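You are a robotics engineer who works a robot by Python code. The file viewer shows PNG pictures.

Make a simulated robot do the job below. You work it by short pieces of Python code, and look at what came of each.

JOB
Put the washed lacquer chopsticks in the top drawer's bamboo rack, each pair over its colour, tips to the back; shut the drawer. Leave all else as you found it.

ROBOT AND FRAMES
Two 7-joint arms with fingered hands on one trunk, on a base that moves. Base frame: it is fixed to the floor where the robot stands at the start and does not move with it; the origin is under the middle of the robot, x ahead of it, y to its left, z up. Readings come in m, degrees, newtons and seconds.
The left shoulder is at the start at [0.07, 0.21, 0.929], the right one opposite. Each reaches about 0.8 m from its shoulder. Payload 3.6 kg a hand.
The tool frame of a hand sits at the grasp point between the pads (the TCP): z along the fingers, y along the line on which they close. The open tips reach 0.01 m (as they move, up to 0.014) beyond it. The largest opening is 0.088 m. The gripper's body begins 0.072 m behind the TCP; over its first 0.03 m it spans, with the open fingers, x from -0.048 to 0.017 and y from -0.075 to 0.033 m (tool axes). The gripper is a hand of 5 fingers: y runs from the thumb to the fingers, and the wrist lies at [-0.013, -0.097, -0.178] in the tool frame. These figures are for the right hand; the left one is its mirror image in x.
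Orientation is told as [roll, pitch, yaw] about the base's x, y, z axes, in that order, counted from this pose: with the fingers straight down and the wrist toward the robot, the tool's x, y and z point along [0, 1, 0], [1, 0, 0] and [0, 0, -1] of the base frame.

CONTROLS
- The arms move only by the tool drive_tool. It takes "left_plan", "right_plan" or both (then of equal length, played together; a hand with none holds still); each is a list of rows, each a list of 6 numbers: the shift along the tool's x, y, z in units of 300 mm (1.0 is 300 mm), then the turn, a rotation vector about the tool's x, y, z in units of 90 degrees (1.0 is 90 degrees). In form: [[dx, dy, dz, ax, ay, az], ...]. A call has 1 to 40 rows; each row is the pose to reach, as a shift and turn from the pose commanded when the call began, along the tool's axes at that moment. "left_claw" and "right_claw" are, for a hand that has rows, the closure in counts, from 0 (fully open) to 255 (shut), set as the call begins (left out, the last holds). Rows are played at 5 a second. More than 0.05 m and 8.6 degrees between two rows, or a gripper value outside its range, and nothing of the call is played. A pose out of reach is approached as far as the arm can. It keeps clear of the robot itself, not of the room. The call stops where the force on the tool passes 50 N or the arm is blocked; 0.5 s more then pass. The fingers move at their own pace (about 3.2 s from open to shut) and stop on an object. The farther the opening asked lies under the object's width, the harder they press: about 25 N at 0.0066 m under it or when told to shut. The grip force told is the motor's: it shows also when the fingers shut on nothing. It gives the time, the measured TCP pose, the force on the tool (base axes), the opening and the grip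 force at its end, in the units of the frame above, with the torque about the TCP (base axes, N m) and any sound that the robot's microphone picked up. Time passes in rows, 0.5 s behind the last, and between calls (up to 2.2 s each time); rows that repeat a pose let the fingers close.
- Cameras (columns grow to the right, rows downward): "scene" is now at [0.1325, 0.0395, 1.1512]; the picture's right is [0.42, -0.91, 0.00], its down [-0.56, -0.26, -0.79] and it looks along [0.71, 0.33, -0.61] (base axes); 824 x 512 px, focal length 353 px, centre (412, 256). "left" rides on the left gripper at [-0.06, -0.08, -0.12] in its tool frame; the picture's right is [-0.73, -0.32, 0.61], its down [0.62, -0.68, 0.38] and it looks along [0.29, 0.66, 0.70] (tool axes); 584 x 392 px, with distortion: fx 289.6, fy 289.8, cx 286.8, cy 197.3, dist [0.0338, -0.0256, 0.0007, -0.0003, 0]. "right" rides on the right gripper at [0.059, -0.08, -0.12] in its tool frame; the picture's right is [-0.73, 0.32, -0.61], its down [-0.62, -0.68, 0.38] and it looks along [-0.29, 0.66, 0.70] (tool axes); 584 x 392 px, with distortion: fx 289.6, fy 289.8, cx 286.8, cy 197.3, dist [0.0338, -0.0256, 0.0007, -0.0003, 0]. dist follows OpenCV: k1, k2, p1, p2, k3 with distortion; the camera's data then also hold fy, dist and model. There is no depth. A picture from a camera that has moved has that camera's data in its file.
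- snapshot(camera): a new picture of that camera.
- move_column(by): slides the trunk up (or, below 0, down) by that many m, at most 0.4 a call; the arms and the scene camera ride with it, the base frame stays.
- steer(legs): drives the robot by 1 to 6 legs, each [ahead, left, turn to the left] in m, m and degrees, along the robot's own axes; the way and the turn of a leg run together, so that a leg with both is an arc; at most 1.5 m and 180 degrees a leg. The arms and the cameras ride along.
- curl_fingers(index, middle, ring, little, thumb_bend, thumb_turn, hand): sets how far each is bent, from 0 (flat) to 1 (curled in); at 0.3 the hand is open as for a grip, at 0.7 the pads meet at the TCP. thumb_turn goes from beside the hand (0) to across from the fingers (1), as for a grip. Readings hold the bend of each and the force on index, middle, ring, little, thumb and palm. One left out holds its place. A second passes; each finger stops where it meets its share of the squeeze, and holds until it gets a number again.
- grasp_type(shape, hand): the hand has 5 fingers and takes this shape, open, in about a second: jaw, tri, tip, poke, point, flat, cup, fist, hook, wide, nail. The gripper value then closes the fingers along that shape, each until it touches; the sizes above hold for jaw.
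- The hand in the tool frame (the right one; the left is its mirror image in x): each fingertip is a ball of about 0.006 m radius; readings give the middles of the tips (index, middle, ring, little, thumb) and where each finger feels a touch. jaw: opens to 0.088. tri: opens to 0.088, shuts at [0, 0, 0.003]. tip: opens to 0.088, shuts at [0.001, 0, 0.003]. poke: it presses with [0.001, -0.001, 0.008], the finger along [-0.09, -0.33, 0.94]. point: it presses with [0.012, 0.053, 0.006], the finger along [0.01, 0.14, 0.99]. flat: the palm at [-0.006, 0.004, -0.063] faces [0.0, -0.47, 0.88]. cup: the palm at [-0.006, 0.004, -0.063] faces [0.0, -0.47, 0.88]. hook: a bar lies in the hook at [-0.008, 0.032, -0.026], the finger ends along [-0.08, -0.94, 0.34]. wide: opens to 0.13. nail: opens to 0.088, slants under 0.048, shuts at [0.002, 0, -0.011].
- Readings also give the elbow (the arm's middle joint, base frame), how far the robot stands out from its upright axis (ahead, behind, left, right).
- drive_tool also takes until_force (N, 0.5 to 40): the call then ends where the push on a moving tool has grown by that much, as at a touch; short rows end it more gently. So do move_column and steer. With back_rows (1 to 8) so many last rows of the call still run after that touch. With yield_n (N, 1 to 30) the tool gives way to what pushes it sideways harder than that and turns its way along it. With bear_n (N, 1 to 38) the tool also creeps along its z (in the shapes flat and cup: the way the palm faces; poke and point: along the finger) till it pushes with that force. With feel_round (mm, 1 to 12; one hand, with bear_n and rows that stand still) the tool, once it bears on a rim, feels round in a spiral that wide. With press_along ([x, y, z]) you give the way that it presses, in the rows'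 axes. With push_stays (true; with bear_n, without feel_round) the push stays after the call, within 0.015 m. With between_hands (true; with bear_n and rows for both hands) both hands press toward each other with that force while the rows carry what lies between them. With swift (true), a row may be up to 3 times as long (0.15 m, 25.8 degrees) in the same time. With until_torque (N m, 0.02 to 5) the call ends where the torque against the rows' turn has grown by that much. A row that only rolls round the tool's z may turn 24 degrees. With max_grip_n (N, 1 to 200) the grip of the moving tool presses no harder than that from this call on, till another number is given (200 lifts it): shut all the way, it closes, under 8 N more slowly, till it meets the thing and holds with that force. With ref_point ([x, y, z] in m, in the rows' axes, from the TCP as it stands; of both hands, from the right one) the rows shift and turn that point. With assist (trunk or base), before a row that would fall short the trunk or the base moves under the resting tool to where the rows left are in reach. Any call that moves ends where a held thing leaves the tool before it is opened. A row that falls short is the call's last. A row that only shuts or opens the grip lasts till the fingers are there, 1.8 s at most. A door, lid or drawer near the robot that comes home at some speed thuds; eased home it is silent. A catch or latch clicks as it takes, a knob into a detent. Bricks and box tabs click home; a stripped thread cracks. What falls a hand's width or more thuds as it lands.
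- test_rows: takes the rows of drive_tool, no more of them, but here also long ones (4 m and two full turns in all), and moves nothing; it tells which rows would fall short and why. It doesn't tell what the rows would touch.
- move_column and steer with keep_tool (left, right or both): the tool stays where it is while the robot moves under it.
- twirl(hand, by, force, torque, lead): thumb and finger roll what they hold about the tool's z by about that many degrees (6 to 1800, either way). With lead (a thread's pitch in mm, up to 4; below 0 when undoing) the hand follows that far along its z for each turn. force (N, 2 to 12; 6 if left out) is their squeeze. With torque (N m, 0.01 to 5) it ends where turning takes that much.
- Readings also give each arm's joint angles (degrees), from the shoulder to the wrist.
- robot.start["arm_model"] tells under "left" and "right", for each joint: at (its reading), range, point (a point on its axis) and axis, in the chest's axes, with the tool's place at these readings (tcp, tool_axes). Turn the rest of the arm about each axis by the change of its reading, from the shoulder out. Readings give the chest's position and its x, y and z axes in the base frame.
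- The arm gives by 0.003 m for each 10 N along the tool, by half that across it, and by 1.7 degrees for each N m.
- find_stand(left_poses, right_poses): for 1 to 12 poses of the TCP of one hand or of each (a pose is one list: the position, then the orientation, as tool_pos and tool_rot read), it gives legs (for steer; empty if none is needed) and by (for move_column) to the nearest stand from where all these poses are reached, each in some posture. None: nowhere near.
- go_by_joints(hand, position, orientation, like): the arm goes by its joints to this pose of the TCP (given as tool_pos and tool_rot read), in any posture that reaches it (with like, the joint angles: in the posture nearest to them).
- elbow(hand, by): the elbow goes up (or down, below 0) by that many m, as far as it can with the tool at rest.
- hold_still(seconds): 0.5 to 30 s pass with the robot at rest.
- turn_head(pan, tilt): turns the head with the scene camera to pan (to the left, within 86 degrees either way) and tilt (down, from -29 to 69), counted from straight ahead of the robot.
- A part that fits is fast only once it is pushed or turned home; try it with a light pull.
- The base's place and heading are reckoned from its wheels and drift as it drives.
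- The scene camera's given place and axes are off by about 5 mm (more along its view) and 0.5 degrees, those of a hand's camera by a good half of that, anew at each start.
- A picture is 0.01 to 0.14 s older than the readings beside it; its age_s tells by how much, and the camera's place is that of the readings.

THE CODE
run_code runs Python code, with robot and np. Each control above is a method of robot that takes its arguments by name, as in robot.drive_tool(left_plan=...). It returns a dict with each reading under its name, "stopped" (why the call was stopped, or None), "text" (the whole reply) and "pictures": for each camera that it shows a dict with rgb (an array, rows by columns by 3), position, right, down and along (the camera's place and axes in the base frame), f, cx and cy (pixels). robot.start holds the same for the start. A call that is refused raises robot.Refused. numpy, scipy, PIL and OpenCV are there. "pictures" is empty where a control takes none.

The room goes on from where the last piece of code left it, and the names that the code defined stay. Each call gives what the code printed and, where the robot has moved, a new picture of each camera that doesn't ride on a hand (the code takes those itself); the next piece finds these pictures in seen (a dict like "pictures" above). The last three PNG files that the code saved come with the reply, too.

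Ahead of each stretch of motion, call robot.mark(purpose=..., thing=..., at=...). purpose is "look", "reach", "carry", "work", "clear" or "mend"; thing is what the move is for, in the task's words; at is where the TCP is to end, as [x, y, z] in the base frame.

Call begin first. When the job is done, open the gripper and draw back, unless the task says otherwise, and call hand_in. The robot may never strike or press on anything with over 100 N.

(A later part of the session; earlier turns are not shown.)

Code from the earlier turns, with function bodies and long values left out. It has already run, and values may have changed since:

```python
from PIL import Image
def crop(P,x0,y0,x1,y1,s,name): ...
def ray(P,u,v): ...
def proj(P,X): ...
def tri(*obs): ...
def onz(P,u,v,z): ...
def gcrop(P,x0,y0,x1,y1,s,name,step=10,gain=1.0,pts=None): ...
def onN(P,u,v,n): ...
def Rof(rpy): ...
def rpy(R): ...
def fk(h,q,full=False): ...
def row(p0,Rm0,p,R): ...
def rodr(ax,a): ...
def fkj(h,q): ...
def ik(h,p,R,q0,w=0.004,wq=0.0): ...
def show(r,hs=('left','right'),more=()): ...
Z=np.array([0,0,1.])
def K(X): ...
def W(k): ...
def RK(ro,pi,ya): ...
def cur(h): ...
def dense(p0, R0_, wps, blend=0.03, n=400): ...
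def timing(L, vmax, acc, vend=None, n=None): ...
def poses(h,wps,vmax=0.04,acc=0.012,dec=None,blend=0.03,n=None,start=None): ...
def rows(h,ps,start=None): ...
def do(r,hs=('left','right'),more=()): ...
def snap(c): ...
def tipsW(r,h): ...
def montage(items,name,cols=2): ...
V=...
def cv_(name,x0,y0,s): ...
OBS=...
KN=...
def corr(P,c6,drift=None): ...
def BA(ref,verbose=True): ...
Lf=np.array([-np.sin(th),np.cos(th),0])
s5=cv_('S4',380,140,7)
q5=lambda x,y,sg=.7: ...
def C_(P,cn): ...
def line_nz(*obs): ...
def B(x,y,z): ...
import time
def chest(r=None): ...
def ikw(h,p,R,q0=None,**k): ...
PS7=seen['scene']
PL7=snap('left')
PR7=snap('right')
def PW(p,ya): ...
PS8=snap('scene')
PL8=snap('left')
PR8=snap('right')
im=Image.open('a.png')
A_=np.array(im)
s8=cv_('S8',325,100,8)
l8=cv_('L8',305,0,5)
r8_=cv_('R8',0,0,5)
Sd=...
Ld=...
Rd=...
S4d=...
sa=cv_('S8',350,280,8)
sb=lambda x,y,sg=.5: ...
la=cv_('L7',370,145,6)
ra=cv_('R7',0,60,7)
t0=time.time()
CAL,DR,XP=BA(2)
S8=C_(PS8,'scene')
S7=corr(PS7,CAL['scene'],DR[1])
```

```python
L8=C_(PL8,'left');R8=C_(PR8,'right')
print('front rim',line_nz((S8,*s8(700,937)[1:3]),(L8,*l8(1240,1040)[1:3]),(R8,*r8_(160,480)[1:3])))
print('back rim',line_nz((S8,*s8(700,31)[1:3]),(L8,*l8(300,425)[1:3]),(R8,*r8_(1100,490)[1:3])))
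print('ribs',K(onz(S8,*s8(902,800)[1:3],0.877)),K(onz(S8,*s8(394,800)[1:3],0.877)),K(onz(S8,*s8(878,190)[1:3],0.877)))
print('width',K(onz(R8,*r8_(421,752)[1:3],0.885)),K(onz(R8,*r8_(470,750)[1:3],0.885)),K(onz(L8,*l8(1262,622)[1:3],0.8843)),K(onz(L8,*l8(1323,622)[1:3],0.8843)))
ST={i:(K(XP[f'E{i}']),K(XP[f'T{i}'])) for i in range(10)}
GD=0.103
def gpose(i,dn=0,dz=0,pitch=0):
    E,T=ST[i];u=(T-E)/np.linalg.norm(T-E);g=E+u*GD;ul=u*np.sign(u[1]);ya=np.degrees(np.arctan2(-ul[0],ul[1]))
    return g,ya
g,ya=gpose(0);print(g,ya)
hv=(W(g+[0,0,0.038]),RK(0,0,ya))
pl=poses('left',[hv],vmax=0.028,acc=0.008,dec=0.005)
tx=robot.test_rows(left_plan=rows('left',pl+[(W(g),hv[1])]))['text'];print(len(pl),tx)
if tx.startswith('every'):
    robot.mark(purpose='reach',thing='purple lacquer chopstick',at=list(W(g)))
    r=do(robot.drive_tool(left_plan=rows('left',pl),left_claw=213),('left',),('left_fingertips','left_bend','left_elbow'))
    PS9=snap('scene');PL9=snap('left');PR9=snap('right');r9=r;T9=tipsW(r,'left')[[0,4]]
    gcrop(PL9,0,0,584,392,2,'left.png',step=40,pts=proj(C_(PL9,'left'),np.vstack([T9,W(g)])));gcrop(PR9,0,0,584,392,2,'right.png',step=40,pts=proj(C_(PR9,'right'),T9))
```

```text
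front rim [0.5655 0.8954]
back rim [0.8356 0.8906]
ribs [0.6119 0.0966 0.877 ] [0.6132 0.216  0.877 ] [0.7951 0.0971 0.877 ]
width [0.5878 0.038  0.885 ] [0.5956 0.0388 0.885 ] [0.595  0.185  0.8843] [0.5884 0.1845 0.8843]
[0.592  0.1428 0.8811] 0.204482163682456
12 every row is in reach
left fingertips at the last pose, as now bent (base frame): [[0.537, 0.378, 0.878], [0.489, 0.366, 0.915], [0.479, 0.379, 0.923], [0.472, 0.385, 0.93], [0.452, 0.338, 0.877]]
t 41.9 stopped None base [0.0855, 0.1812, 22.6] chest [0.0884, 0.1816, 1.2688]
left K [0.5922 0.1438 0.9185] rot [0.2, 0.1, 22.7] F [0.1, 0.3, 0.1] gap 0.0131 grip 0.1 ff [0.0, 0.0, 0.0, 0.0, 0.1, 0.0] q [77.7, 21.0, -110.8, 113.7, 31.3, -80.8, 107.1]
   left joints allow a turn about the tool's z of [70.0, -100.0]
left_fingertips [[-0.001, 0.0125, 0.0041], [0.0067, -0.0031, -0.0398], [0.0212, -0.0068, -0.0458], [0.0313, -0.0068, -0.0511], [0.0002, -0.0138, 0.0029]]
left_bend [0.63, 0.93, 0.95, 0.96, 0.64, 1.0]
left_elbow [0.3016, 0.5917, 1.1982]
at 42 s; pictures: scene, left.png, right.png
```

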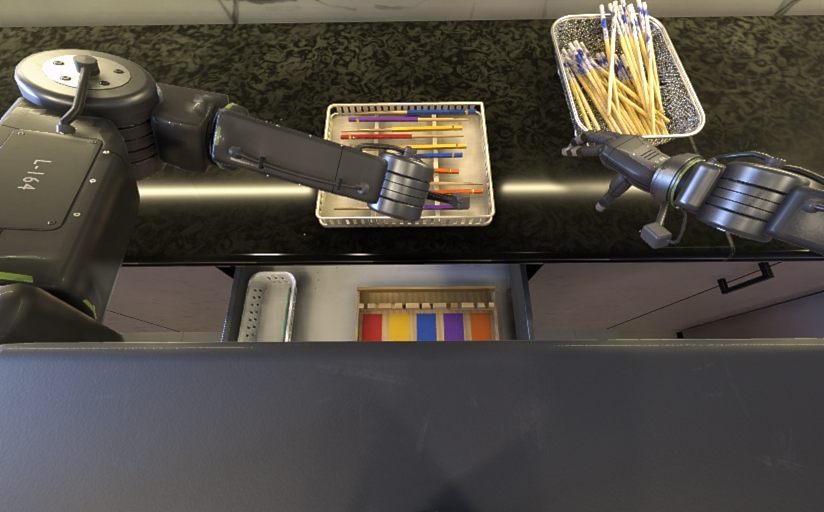

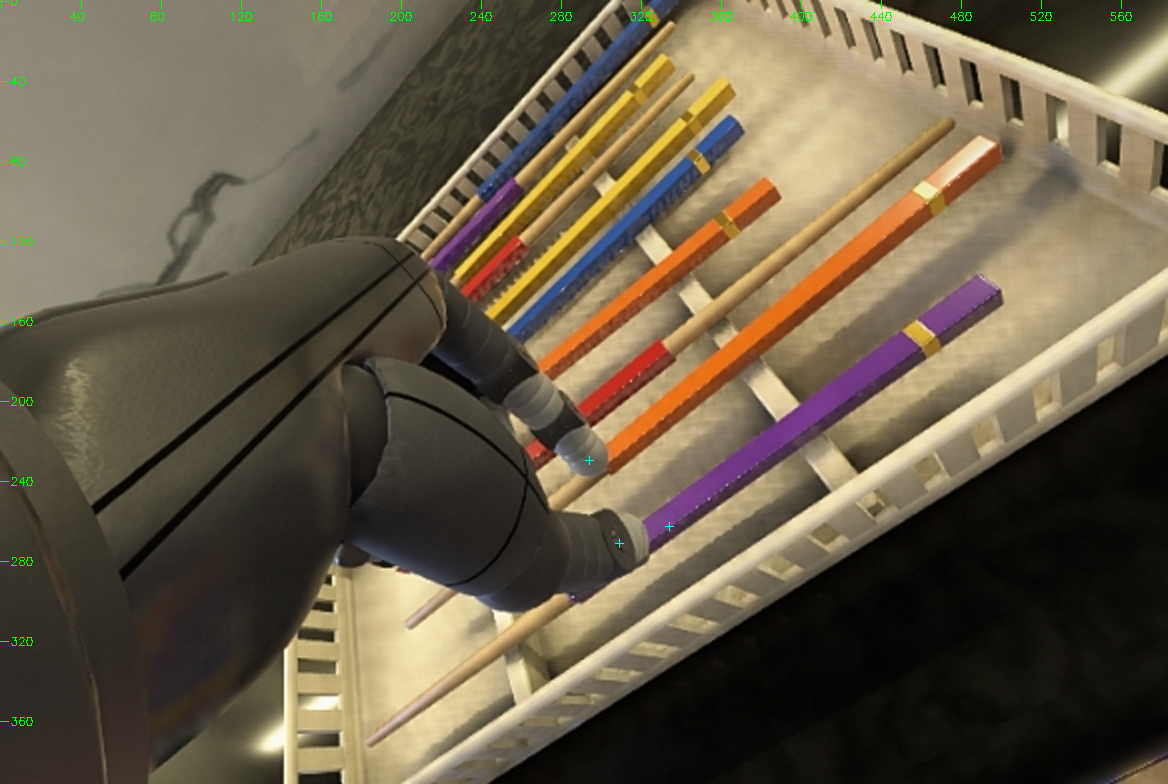

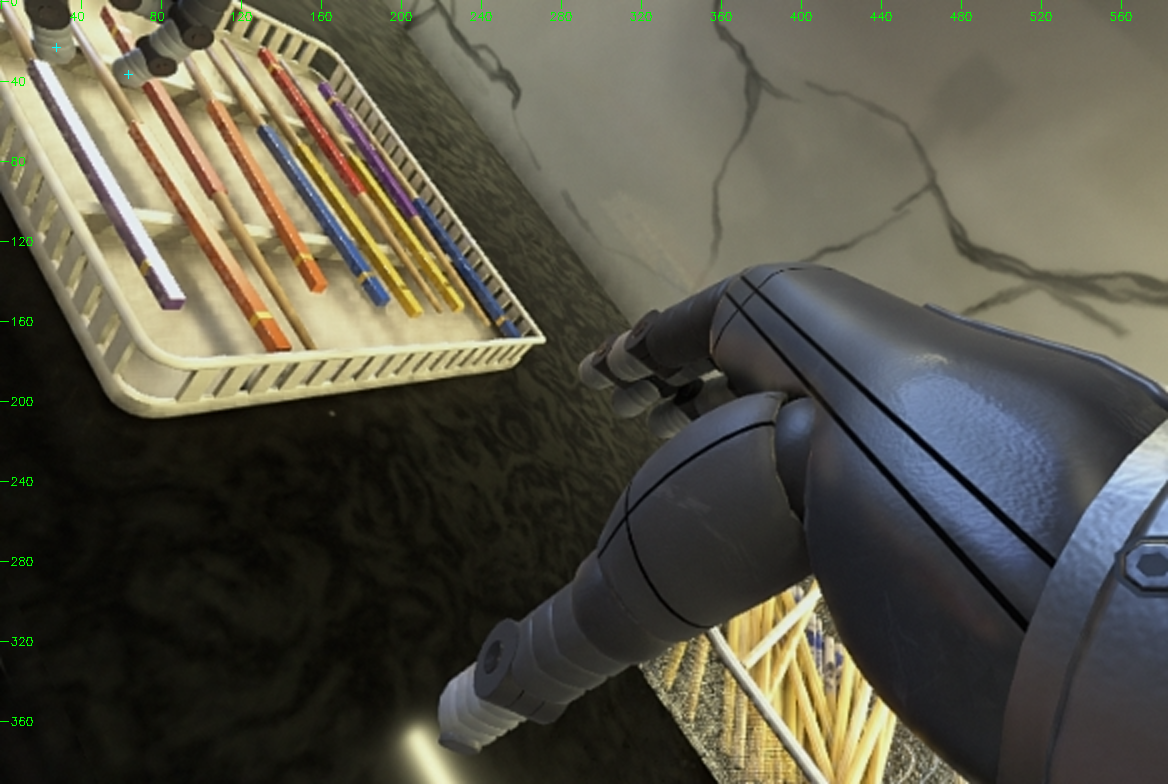

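```python
L9=C_(PL9,'left');R9=C_(PR9,'right')
allp=np.array([XP[f'{k}{i}'] for i in range(10) for k in 'EMT'])
gcrop(PL9,170,20,520,385,4,'left.png',step=20,gain=1.2,pts=proj(L9,np.vstack([T9,allp])))
gcrop(PR9,0,0,130,70,10,'right.png',gain=1.3,pts=proj(R9,np.vstack([T9,T9+Z*0.01,T9+Z*0.02])))
print(K(T9))
```

```text
[[0.6047 0.1428 0.9144]
 [0.5784 0.1439 0.9156]]
at 42 s; pictures: left.png, right.png
```

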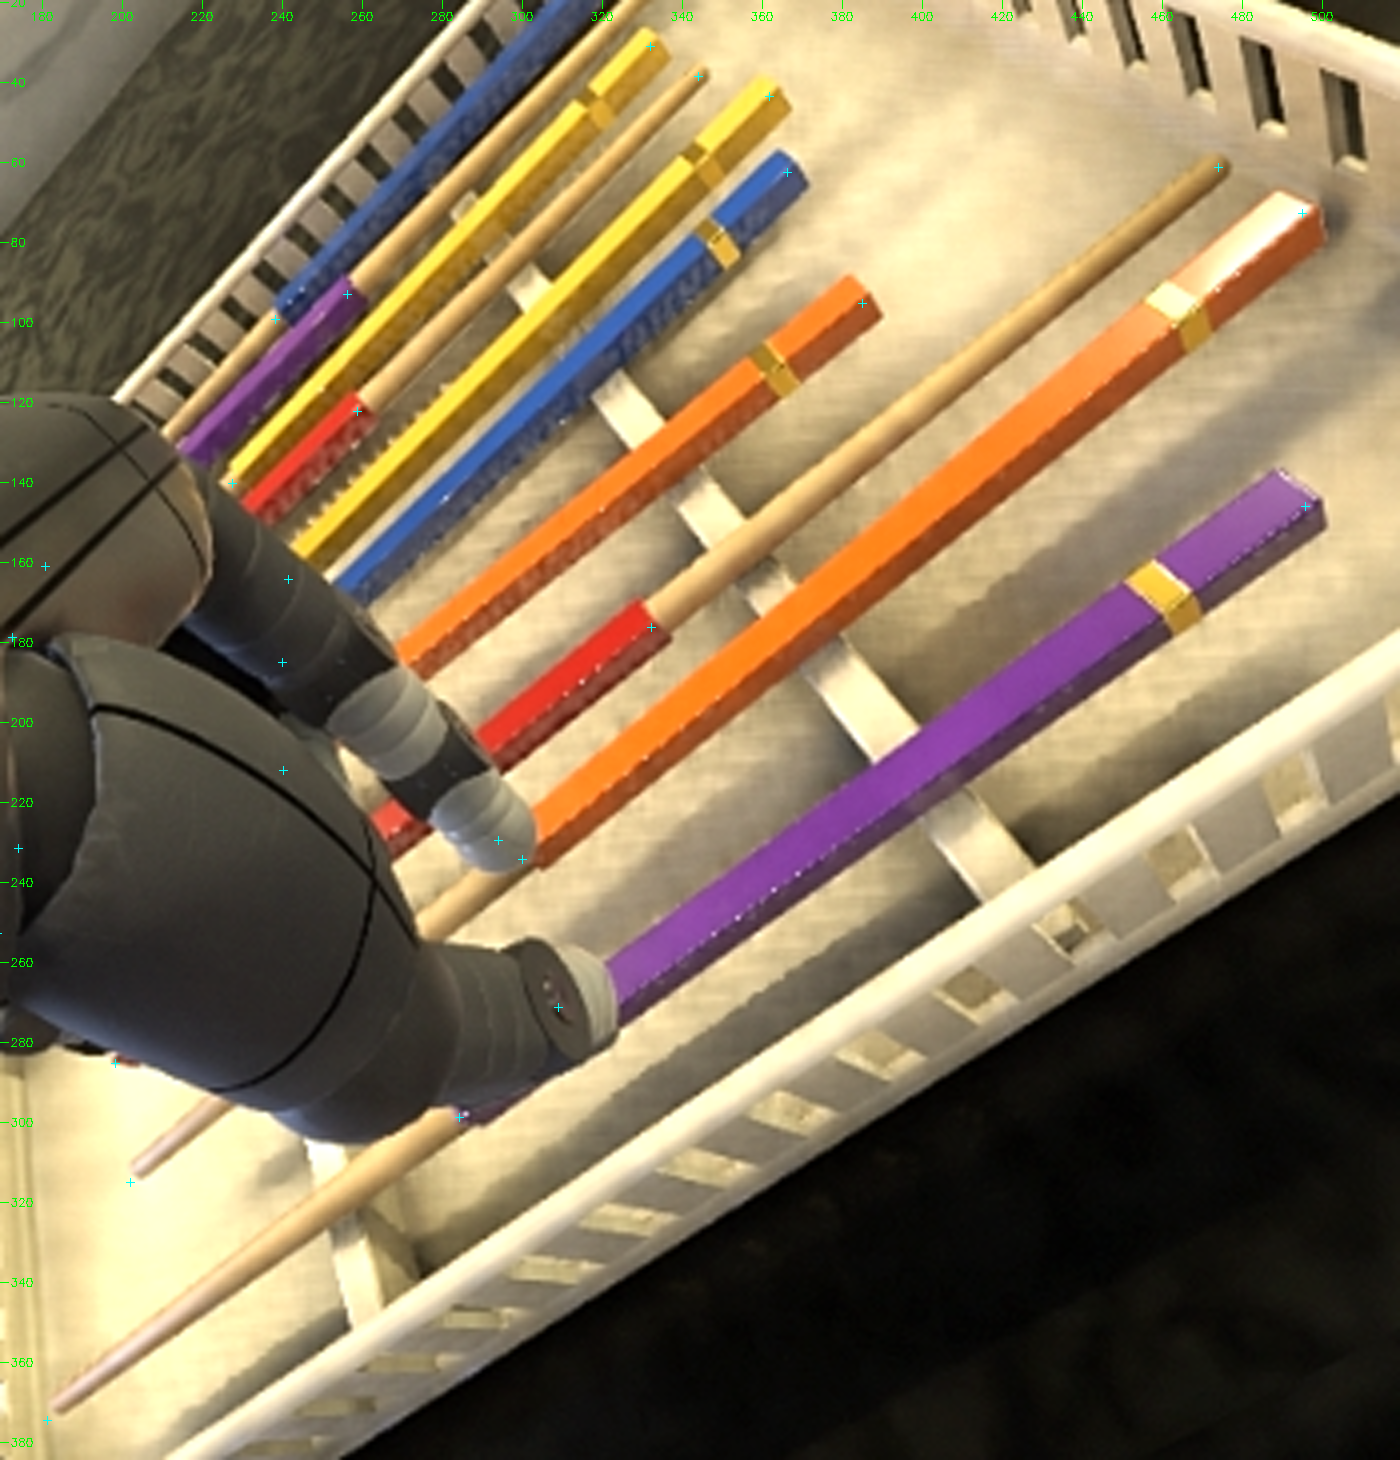

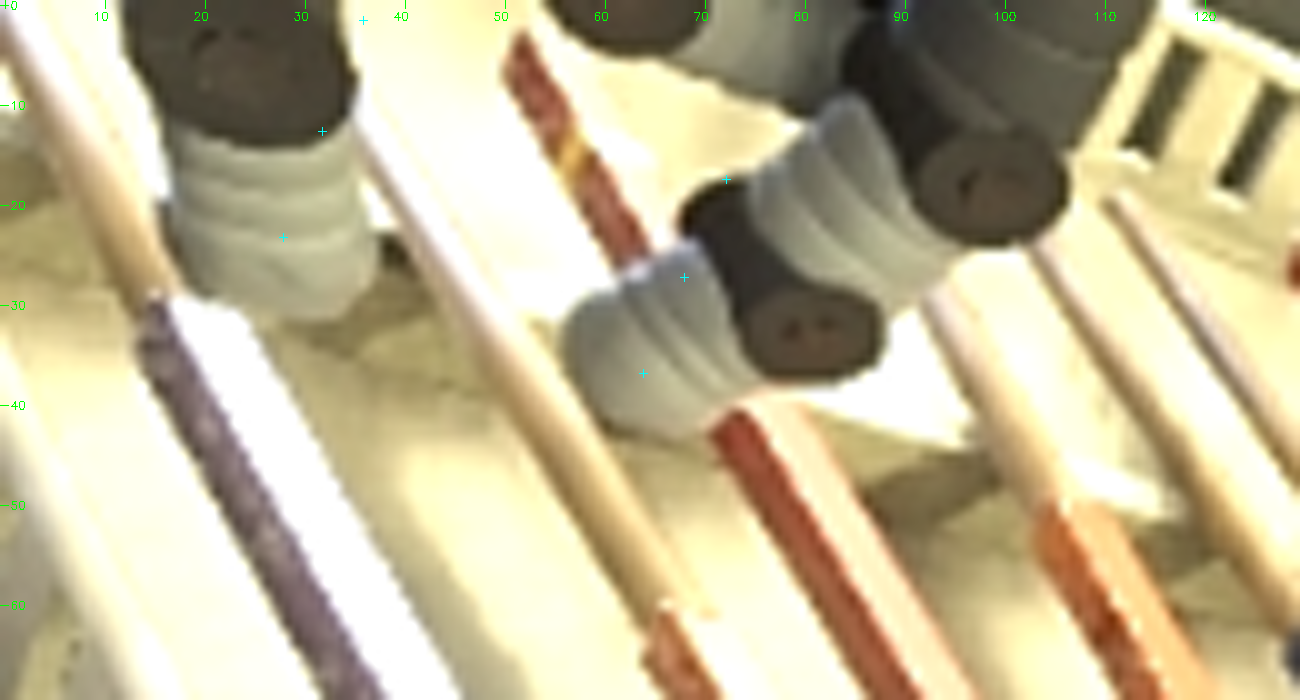

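```python
def onL(P,u,v,l):
    o,d=ray(P,u,v);return o+d*(l-o@Lf)/(d@Lf)
q=cv_('R9',0,0,10)
for nm,xy in [('th back',(122,5)),('th back',(132,80)),('th back',(165,140)),('th nail',(160,215)),('th nail',(178,290)),('th bot',(290,322)),('th pad',(378,250)),('th pad',(357,90))]: print(nm,(K(onL(R9,*q(*xy)[1:3],0.144))-K(T9[1]))*1000)
for nm,xy in [('ix in',(562,340)),('ix bot',(600,425)),('ix bot',(680,436)),('ix out',(760,395)),('ix out',(885,340)),('ix out',(950,270)),('ix out',(1072,190))]: print(nm,(K(onL(R9,*q(*xy)[1:3],0.143))-K(T9[0]))*1000)
print('thumb joint cap',(K(tri((R9,*q(243,78)[1:3]),(L9,170+558/4-.5,20+1000/4-.5))[0])-K(T9[1]))*1000)
V['L9']=(PL9,'left',2);l9=cv_('L9',170,20,4)
for k,xy in {'E0':(1303,497),'T0':(56,1410),'E1':(1302,213),'T1':(135,1173),'M2':(655,622),'T2':(1222,163),'E3':(865,296),'E4':(794,167),'E5':(777,91),'M6':(364,404),'T6':(703,72),'E7':(657,42),'M8':(353,289)}.items(): OBS[k].append(l9(*xy,0.6))
CAL,DR,XP=BA(2)
for i in range(10):
    E,M,T=[K(XP[f'{k}{i}']) for k in 'EMT'];print(i,E,M,T,round(np.linalg.norm(M-E),4),round(np.linalg.norm(T-E),4))
for k in ('b1','b5','b9','k_blueL'): print(k,K(XP[k]))
```

```text
th back [-14.1512   0.0625  14.5303]
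th back [-12.1435   0.0625   8.9482]
th back [-9.0597  0.0625  4.9971]
th nail [-7.8328  0.0625 -1.3271]
th nail [-5.2027  0.0625 -7.2699]
th bot [ 2.3613  0.0625 -7.1893]
th pad [6.1683 0.0625 1.5135]
th pad [ 1.1951  0.0625 14.2927]
ix in [-6.3955  0.2124  0.5745]
ix bot [-1.3505  0.2124 -6.2752]
ix bot [ 4.6456  0.2124 -4.9865]
ix out [9.1071 0.2124 1.4055]
ix out [16.4524  0.2124 10.6608]
ix out [18.8406  0.2124 19.3637]
ix out [25.1154  0.2124 30.9358]
thumb joint cap [-8.7459 -7.9282 16.5083]
Traceback (most recent call last):
  File "code31", line 9, in <module>
    for k,xy in {'E0':(1303,497),'T0':(56,1410),'E1':(1302,213),'T1':(135,1173),'M2':(655,622),'T2':(1222,163),'E3':(865,296),'E4':(794,167),'E5':(777,91),'M6':(364,404),'T6':(703,72),'E7':(657,42),'M8':(353,289)}.items(): OBS[k].append(l9(*xy,0.6))
                                                                                                                                                                                                                               ~~~^^^
KeyError: 'T2'
at 42 s; pictures: none, as the robot has not moved
```

```python
OBS['T2']=[s8(*Sd[2]['T'],0.5)]
for k,xy in {'T2':(1222,163),'E3':(865,296),'E4':(794,167),'E5':(777,91),'M6':(364,404),'T6':(703,72),'E7':(657,42),'M8':(353,289)}.items(): OBS[k].append(l9(*xy,0.6))
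CAL,DR,XP=BA(2)
ST={i:(K(XP[f'E{i}']),K(XP[f'T{i}'])) for i in range(10)}
for i in range(10): print(i,*ST[i],gpose(i))
for k in ('b1','b5','b9','k_blueL'): print(k,K(XP[k]))
g,ya=gpose(0);thm=np.array(r['left_fingertips'][4])
Ra=RK(0,10,ya);Rb_=RK(0,0,ya)
wps=[(W(g+[-0.0115,0,0.014])-Ra@thm,Ra),(W(g+[-0.0115,0,0.0022])-Ra@thm,Ra),(W(g+[-0.007,0,0.0006])-Rb_@thm,Rb_)]
pl=poses('left',wps,vmax=0.012,acc=0.006,blend=0.002)
tx=robot.test_rows(left_plan=rows('left',pl))['text'];print(len(pl),tx[:100])
if tx.startswith('every') and abs(g[0]-0.592)<0.001:
    r=do(robot.drive_tool(left_plan=rows('left',pl),until_force=4),('left',),('left_fingertips',))
    print(K(tipsW(r,'left')[[0,4]]),K(wps[-1][0]))
    PL=snap('left');PR=snap('right')
    gcrop(PL,130,20,584,385,3,'left.png',step=20,gain=1.2,pts=proj(C_(PL,'left'),allp))
    gcrop(PR,0,0,160,170,6,'right.png',gain=1.1,pts=proj(C_(PR,'right'),allp))
```

```text
rms 0.4218119304602701 max 3.177083740426383
scene [-3.3162  0.5769  3.294 ] [-0.5536 -0.4068  0.5796] sd [1.8722 1.4017 0.9652] [0.1211 0.1445 0.1039]
left [-2.7252  4.8992  4.4518] [-0.0967  0.233  -0.1432] sd [0.733  0.7374 0.8462] [0.1472 0.1347 0.1136]
right [ 0.5319 -0.5053  1.5207] [-0.1229 -0.233  -0.1028] sd [0.9708 1.1226 1.1566] [0.1547 0.1282 0.1137]
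{0: (array([ 0.8315, -2.6707]), np.float64(0.12312707773929718)), 1: (array([-0.3219, -1.7558]), np.float64(0.19226086735017278))}
0 [0.5937 0.0401 0.8802] [0.5922 0.2887 0.8798] (array([0.5931, 0.1431, 0.8801]), np.float64(0.32729082344204674))
1 [0.6291 0.0106 0.879 ] [0.6231 0.2607 0.879 ] (array([0.6267, 0.1135, 0.879 ]), np.float64(1.3724857304692155))
2 [0.6486 0.2591 0.8798] [0.6428 0.0109 0.8816] (array([0.6462, 0.1562, 0.8806]), np.float64(-1.3367468096491548))
3 [0.6719 0.054  0.8802] [0.6875 0.3025 0.8804] (array([0.6784, 0.1568, 0.8803]), np.float64(-3.601153784160333))
4 [0.7111 0.0448 0.8807] [0.7063 0.2937 0.8801] (array([0.7091, 0.1478, 0.8805]), np.float64(1.115290328453233))
5 [0.7326 0.0358 0.881 ] [0.728  0.2847 0.8786] (array([0.7307, 0.1388, 0.88  ]), np.float64(1.055892293367167))
6 [0.7583 0.2887 0.8811] [0.7594 0.04   0.879 ] (array([0.7588, 0.1857, 0.8803]), np.float64(0.2602951615644344))
7 [0.779  0.0413 0.8809] [0.774  0.2898 0.8794] (array([0.777 , 0.1443, 0.8802]), np.float64(1.1460704727003836))
8 [0.8033 0.2757 0.8807] [0.8013 0.0273 0.8798] (array([0.8025, 0.1728, 0.8804]), np.float64(-0.4689219916238955))
9 [0.8222 0.0096 0.8806] [0.8231 0.26   0.8787] (array([0.8226, 0.1126, 0.8798]), np.float64(-0.20614737945815048))
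b1 [0.4563 0.2358 0.6928]
b5 [0.457  0.1161 0.692 ]
b9 [ 0.4564 -0.0041  0.693 ]
k_blueL [0.445  0.1378 0.6662]
12 every row is in reach
left fingertips at the last pose, as now bent (base frame): [[0.512, 0.367, 0.
at 42 s; pictures: scene
```

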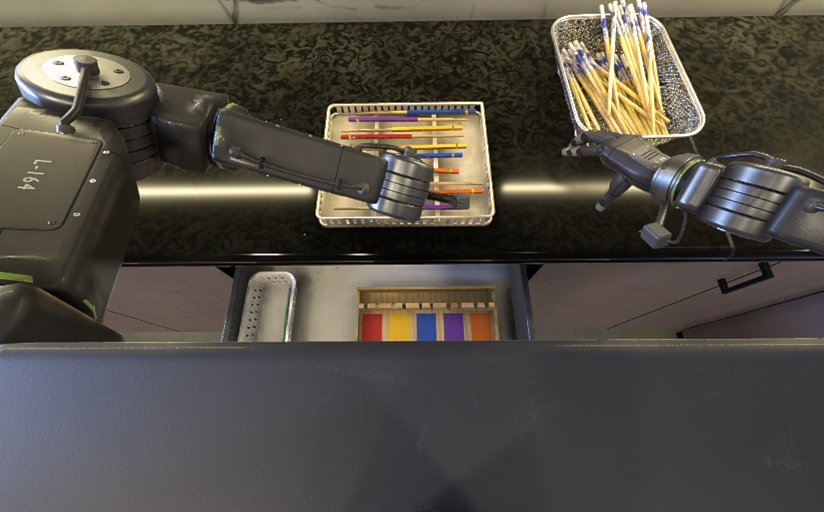

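```python
V['R9']=(PR9,'right',2)
KN+=[(T9[1],('R8',27.0,23.3,1.2)),(T9[0],('R8',63.9,35.5,1.2)),(T9[0],('L9',293.2,227.2,2))]
del V['R9']
CAL,DR,XP=BA(2)
ST={i:(K(XP[f'E{i}']),K(XP[f'T{i}'])) for i in range(10)}
g,ya=gpose(0);print(g,ya)
Ra=RK(0,10,ya);Rb_=RK(0,0,ya)
wps=[(W(g+[-0.0117,0,0.014])-Ra@thm,Ra),(W(g+[-0.0117,0,0.0022])-Ra@thm,Ra),(W(g+[-0.007,0,0.0006])-Rb_@thm,Rb_)]
pl=poses('left',wps,vmax=0.012,acc=0.006,blend=0.002)
if abs(g[0]-0.5925)<0.002:
    r=do(robot.drive_tool(left_plan=rows('left',pl),until_force=4),('left',),('left_fingertips',))
    print(K(tipsW(r,'left')[[0,4]]),K(wps[-1][0]))
    PL=snap('left');PR=snap('right');allp=np.array([XP[f'{k}{i}'] for i in range(10) for k in 'EMT'])
    gcrop(PL,130,20,584,385,3,'left.png',step=20,gain=1.2,pts=proj(C_(PL,'left'),allp))
    gcrop(PR,0,0,160,170,6,'right.png',gain=1.1,pts=proj(C_(PR,'right'),allp))
```

```text
rms 0.4248346355937552 max 3.1814615683920238
scene [-3.174   0.58    3.3731] [-0.5533 -0.3966  0.5867] sd [1.8591 1.3903 0.9537] [0.1201 0.1433 0.1033]
left [-2.5643  4.776   4.6217] [-0.0877  0.2331 -0.1478] sd [0.6794 0.681  0.7629] [0.1463 0.133  0.1132]
right [ 0.6982 -0.3932  1.7607] [-0.1344 -0.2414 -0.0981] sd [0.9299 1.0467 1.0319] [0.1542 0.1275 0.1134]
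{0: (array([ 0.7968, -2.4842]), np.float64(0.11878862905763993)), 1: (array([-0.382 , -1.6692]), np.float64(0.19568446368531234))}
[0.5932 0.1429 0.8799] 0.319413013097785
t 44.9 stopped None base [0.0855, 0.1812, 22.6] chest [0.0884, 0.1816, 1.2683]
left K [0.6018 0.1431 0.8834] rot [0.0, 0.0, 22.8] F [-0.2, 0.1, 0.1] gap 0.0131 grip 0.0 ff [0.0, 0.1, 0.0, 0.1, 0.1, 0.0] q [79.0, 17.4, -118.2, 107.6, 30.2, -74.2, 112.1]
   left joints allow a turn about the tool's z of [80.0, -100.0]
left_fingertips [[-0.001, 0.0125, 0.0041], [0.0067, -0.0031, -0.0398], [0.0212, -0.0068, -0.0458], [0.0313, -0.0068, -0.0511], [0.0002, -0.0138, 0.0029]]
[[0.6143 0.1422 0.8793]
 [0.588  0.1433 0.8805]] [0.6    0.1427 0.8834]
at 45 s; pictures: scene, left.png, right.png
```

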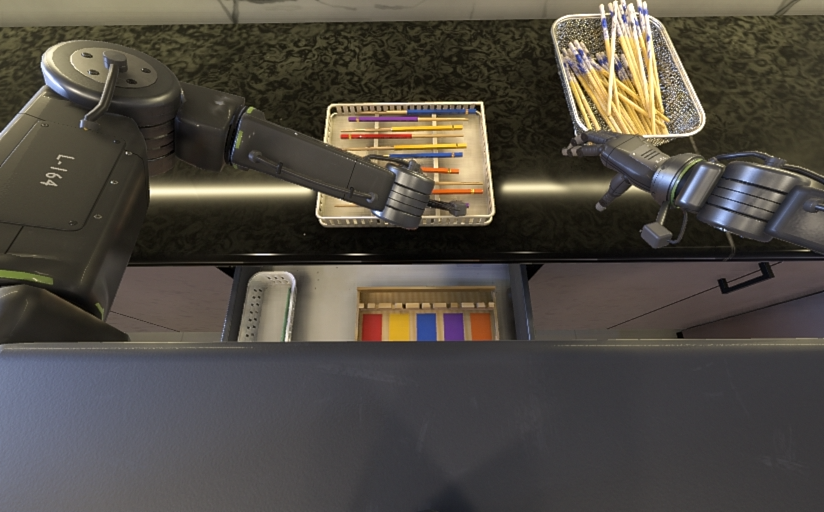

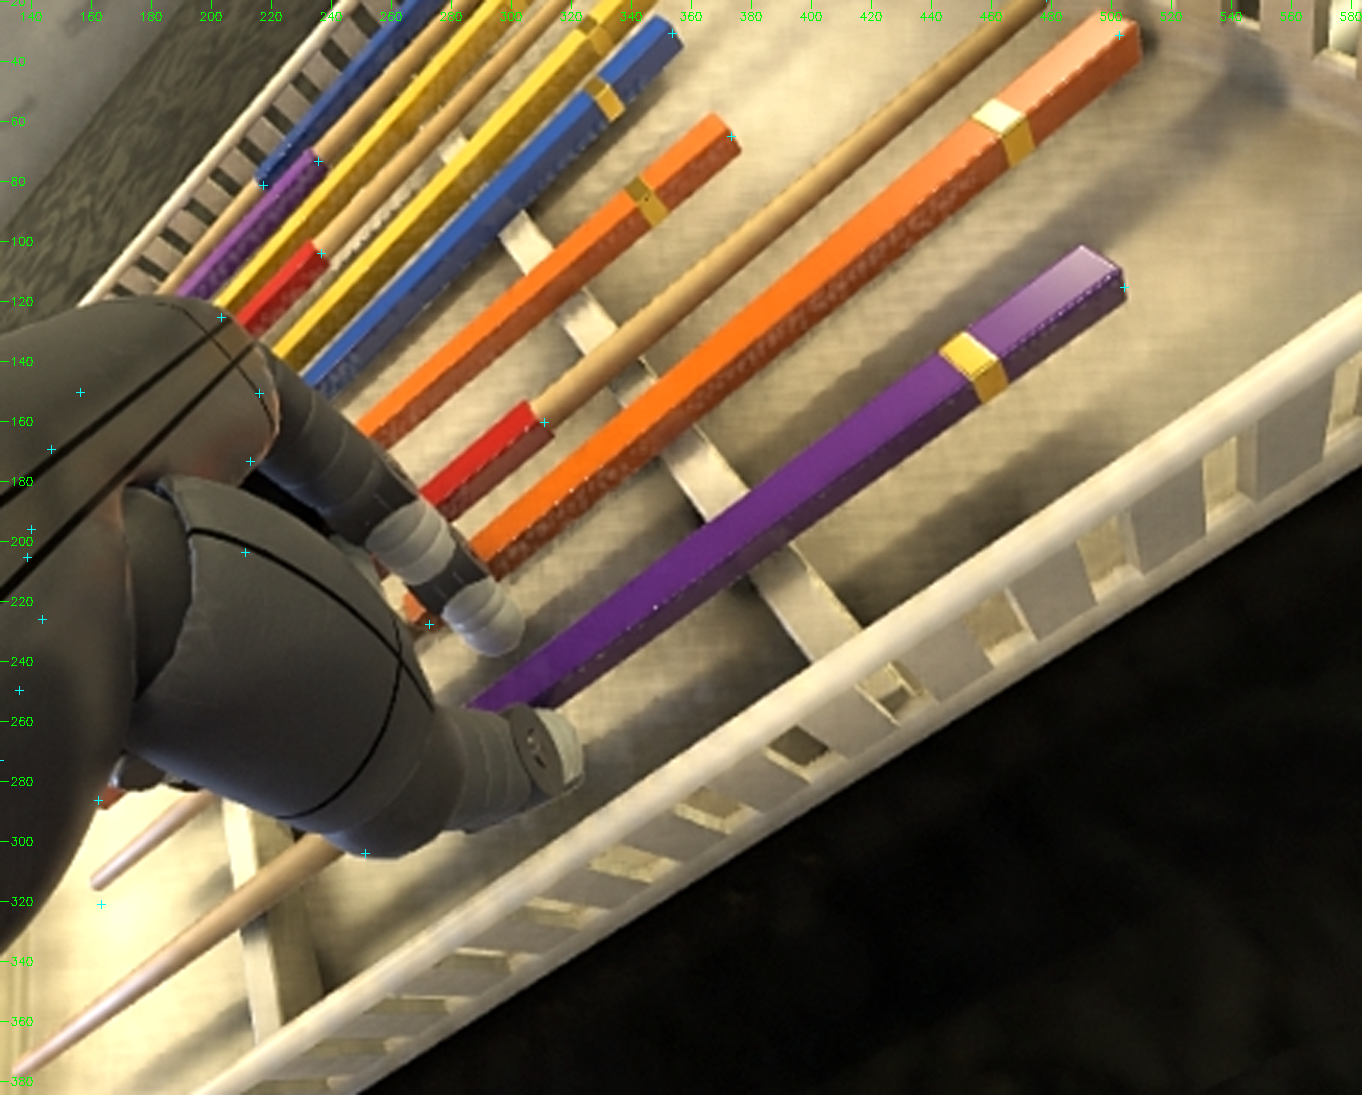

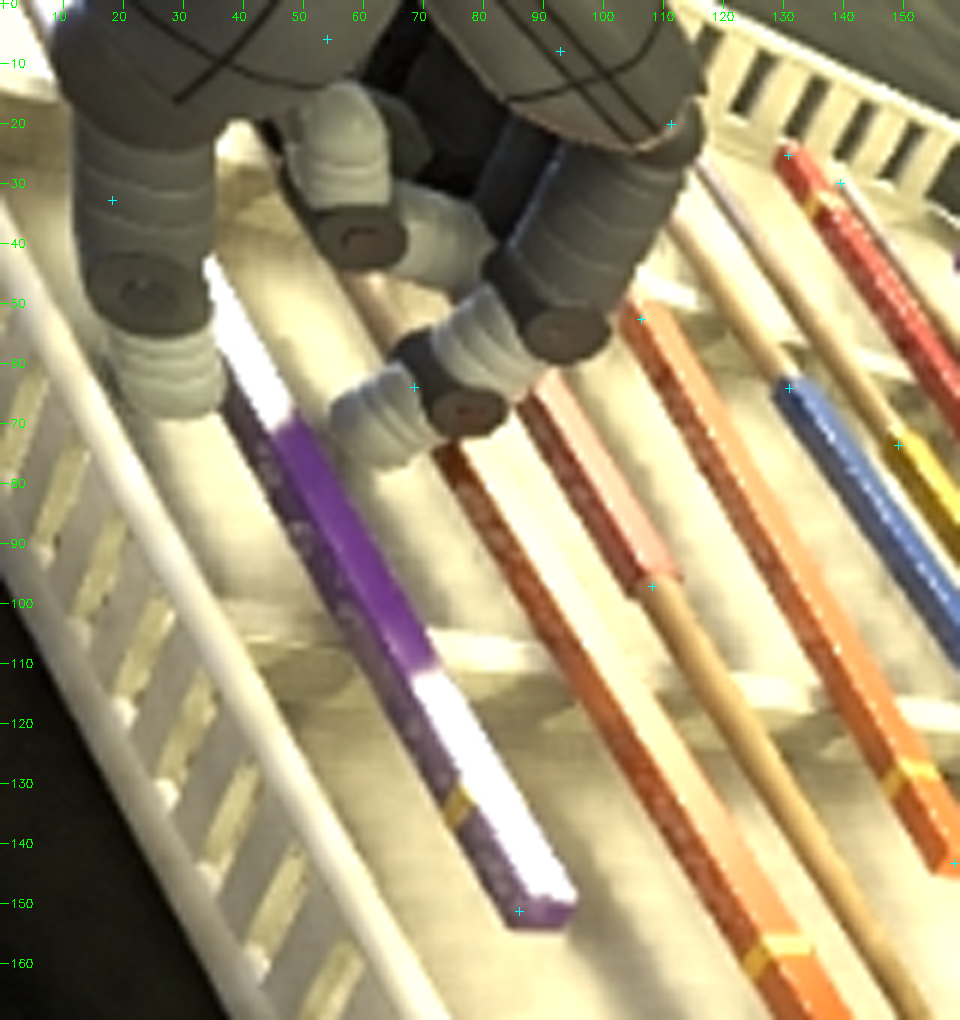

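```python
ZR=[[0.0]*6]
r=do(robot.drive_tool(left_plan=ZR,left_claw=255,max_grip_n=8),('left',),('left_fingertips',))
PL=snap('left');PR=snap('right')
gcrop(PL,100,20,584,392,3,'left.png',step=20,gain=1.2,pts=proj(C_(PL,'left'),allp))
gcrop(PR,0,0,160,170,6,'right.png',gain=1.1,pts=proj(C_(PR,'right'),allp))
```

```text
t 46.4 stopped None base [0.0855, 0.1812, 22.6] chest [0.0885, 0.1816, 1.2683]
left K [0.6021 0.1431 0.8834] rot [0.0, 0.0, 22.8] F [0.5, 0.7, -0.3] gap 0.0037 grip 8.2 ff [7.6, 0.0, 0.0, 0.1, 7.6, 0.1] q [79.0, 17.4, -118.2, 107.6, 30.1, -74.2, 112.2]
   left_mean force [-0.05, -0.06, 0.41]
   left_touch [[-0.0027, 0.003, 0.0034], None, None, None, [-0.0014, -0.0041, 0.0022]]
   right_mean force [-0.3, -0.14, -0.09]
   left joints allow a turn about the tool's z of [80.0, -100.0]
left_fingertips [[-0.0015, 0.0069, 0.0039], [0.0071, -0.0024, -0.0476], [0.0207, -0.0057, -0.0512], [0.0308, -0.0065, -0.0559], [-0.0002, -0.0074, 0.0017]]
at 46 s; pictures: scene, left.png, right.png
```

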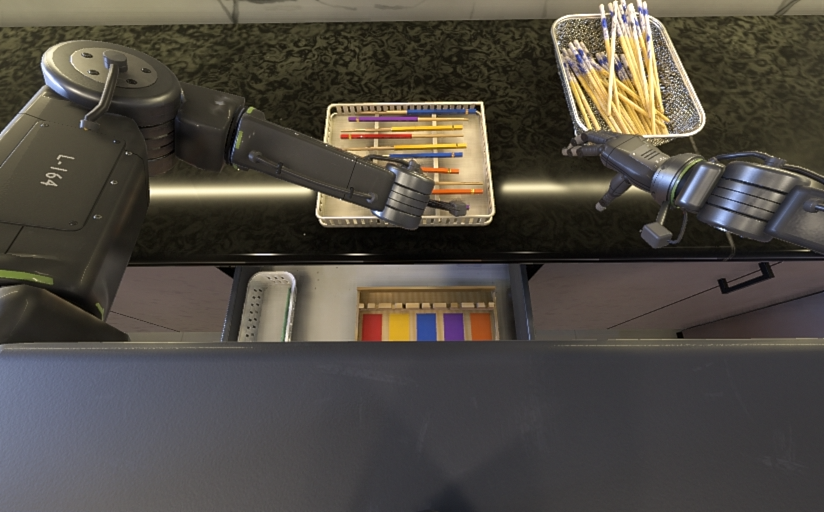

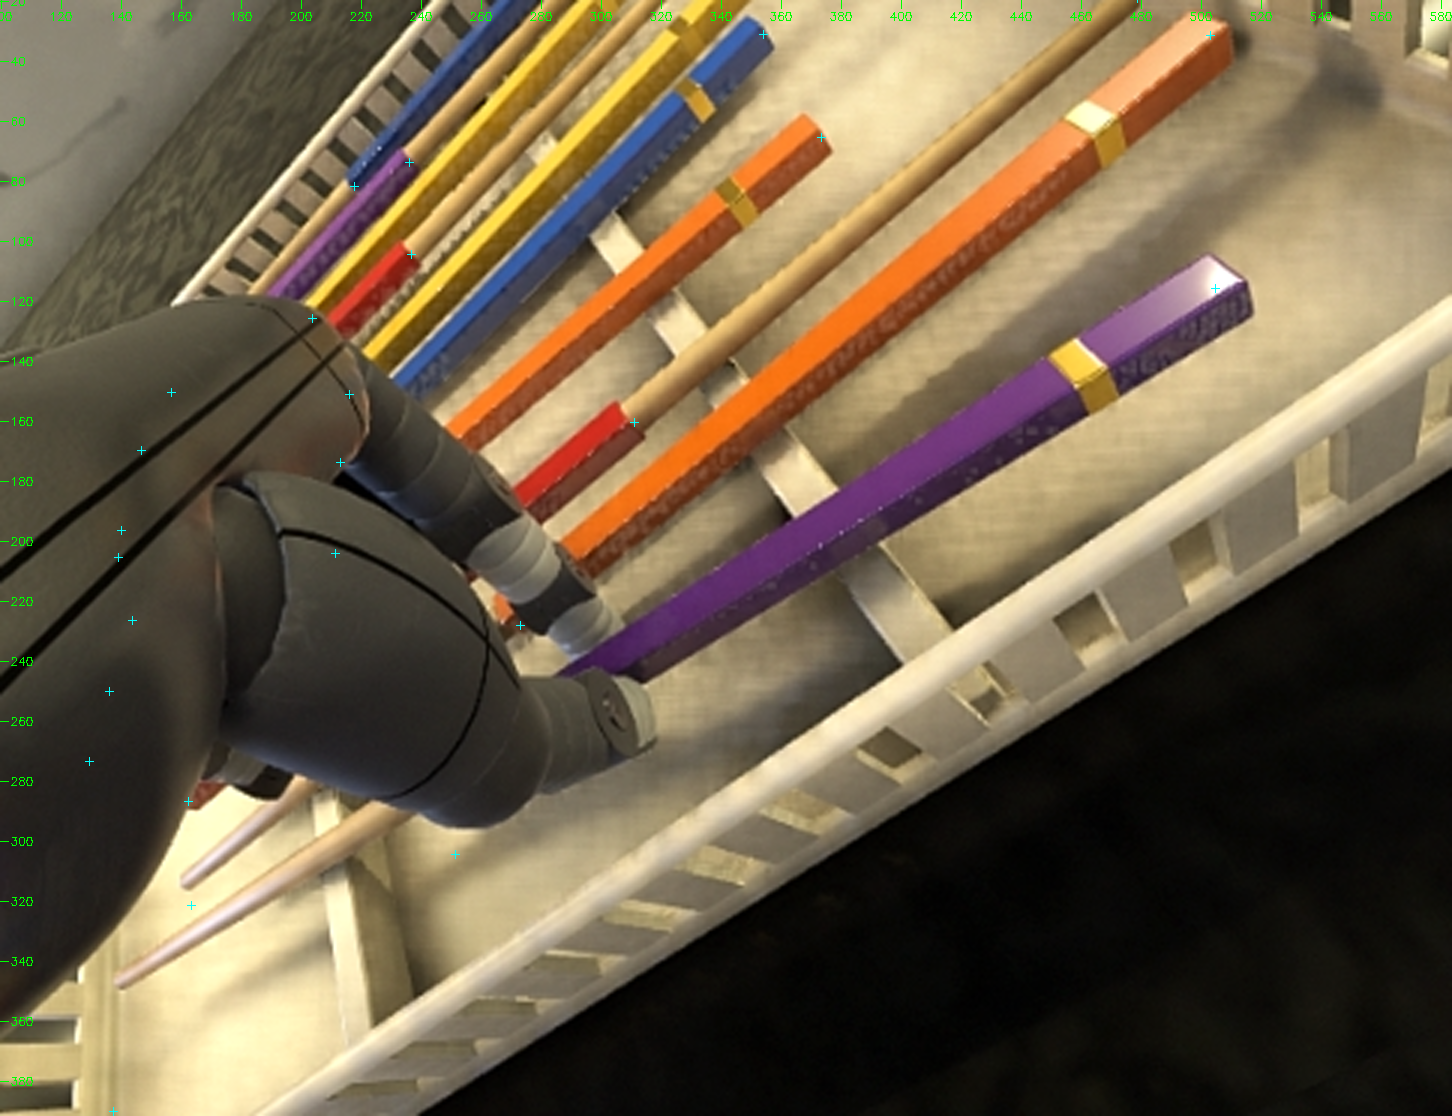

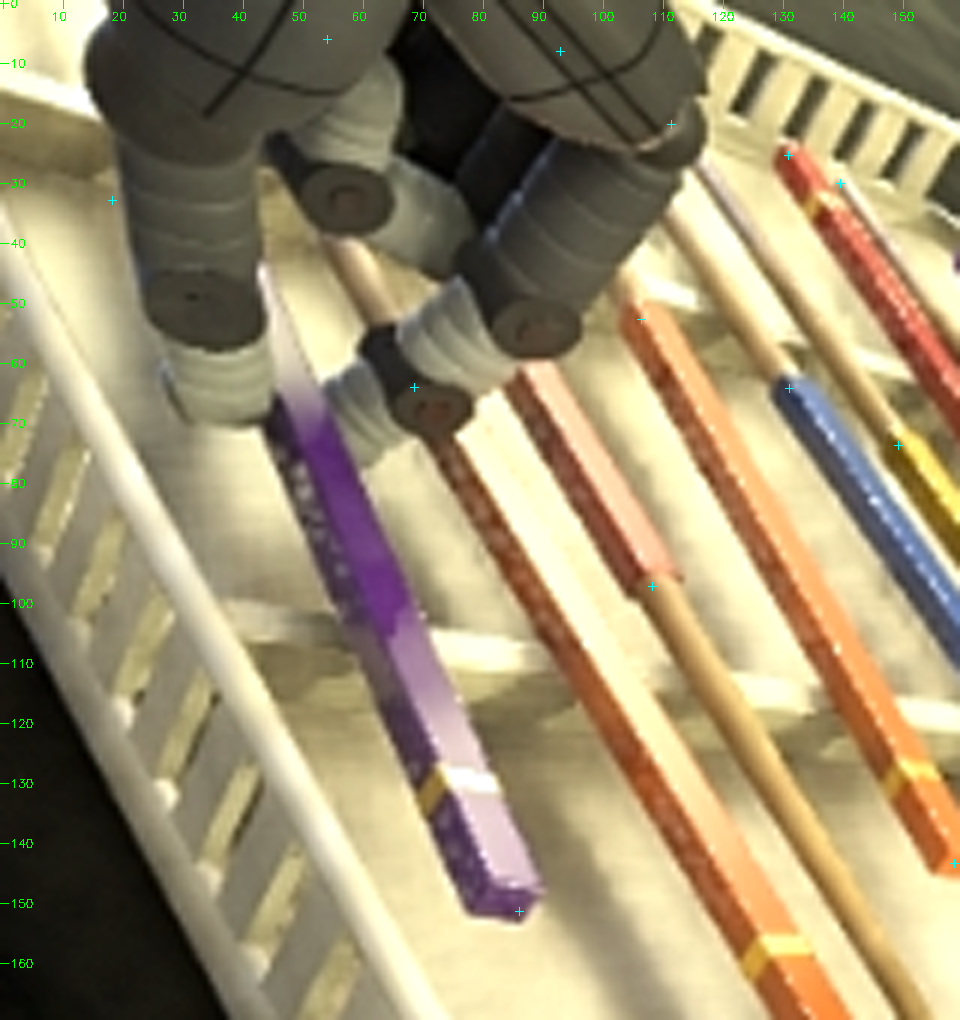

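```python
SL={'red':0.236,'yellow':0.176,'blue':0.116,'purple':0.056,'orange':-0.004}
robot.mark(purpose='carry',thing='purple lacquer chopstick',at=list(W([0.343,0.044,0.693])))
p,Rc=cur('left')
pl=poses('left',[(p+Z*0.035,Rc)],vmax=0.012,acc=0.005)
r=do(robot.drive_tool(left_plan=rows('left',pl)),('left',),('left_fingertips',))
PL=snap('left');PR=snap('right');PS=snap('scene')
gcrop(PL,0,0,584,392,2,'left.png',step=40)
montage([(PL,440,90,530,170,7,1.3),(PL,120,300,210,380,7,1.1),(PR,30,60,120,140,7,1.1),(PS,320,165,410,245,7,1.1)],'a.png')
```

```text
t 48.0 stopped None base [0.0855, 0.1812, 22.6] chest [0.0885, 0.1817, 1.269]
left K [0.6003 0.1418 0.9172] rot [0.0, -0.1, 22.8] F [-0.2, -0.3, -0.1] gap 0.0035 grip 7.5 ff [7.8, 0.0, 0.0, 0.0, 7.9, 0.1] q [86.4, 16.9, -120.0, 112.0, 35.6, -74.4, 114.6]
   left_touch [[-0.0011, 0.004, 0.0031], None, None, None, [0.0003, -0.0041, 0.0023]]
   left joints allow a turn about the tool's z of [80.0, -100.0]
left_fingertips [[-0.0013, 0.0071, 0.0028], [0.008, -0.0016, -0.0495], [0.0211, -0.0035, -0.0551], [0.0315, -0.0036, -0.0591], [-0.0002, -0.0074, 0.0017]]
at 48 s; pictures: scene, left.png, a.png
```

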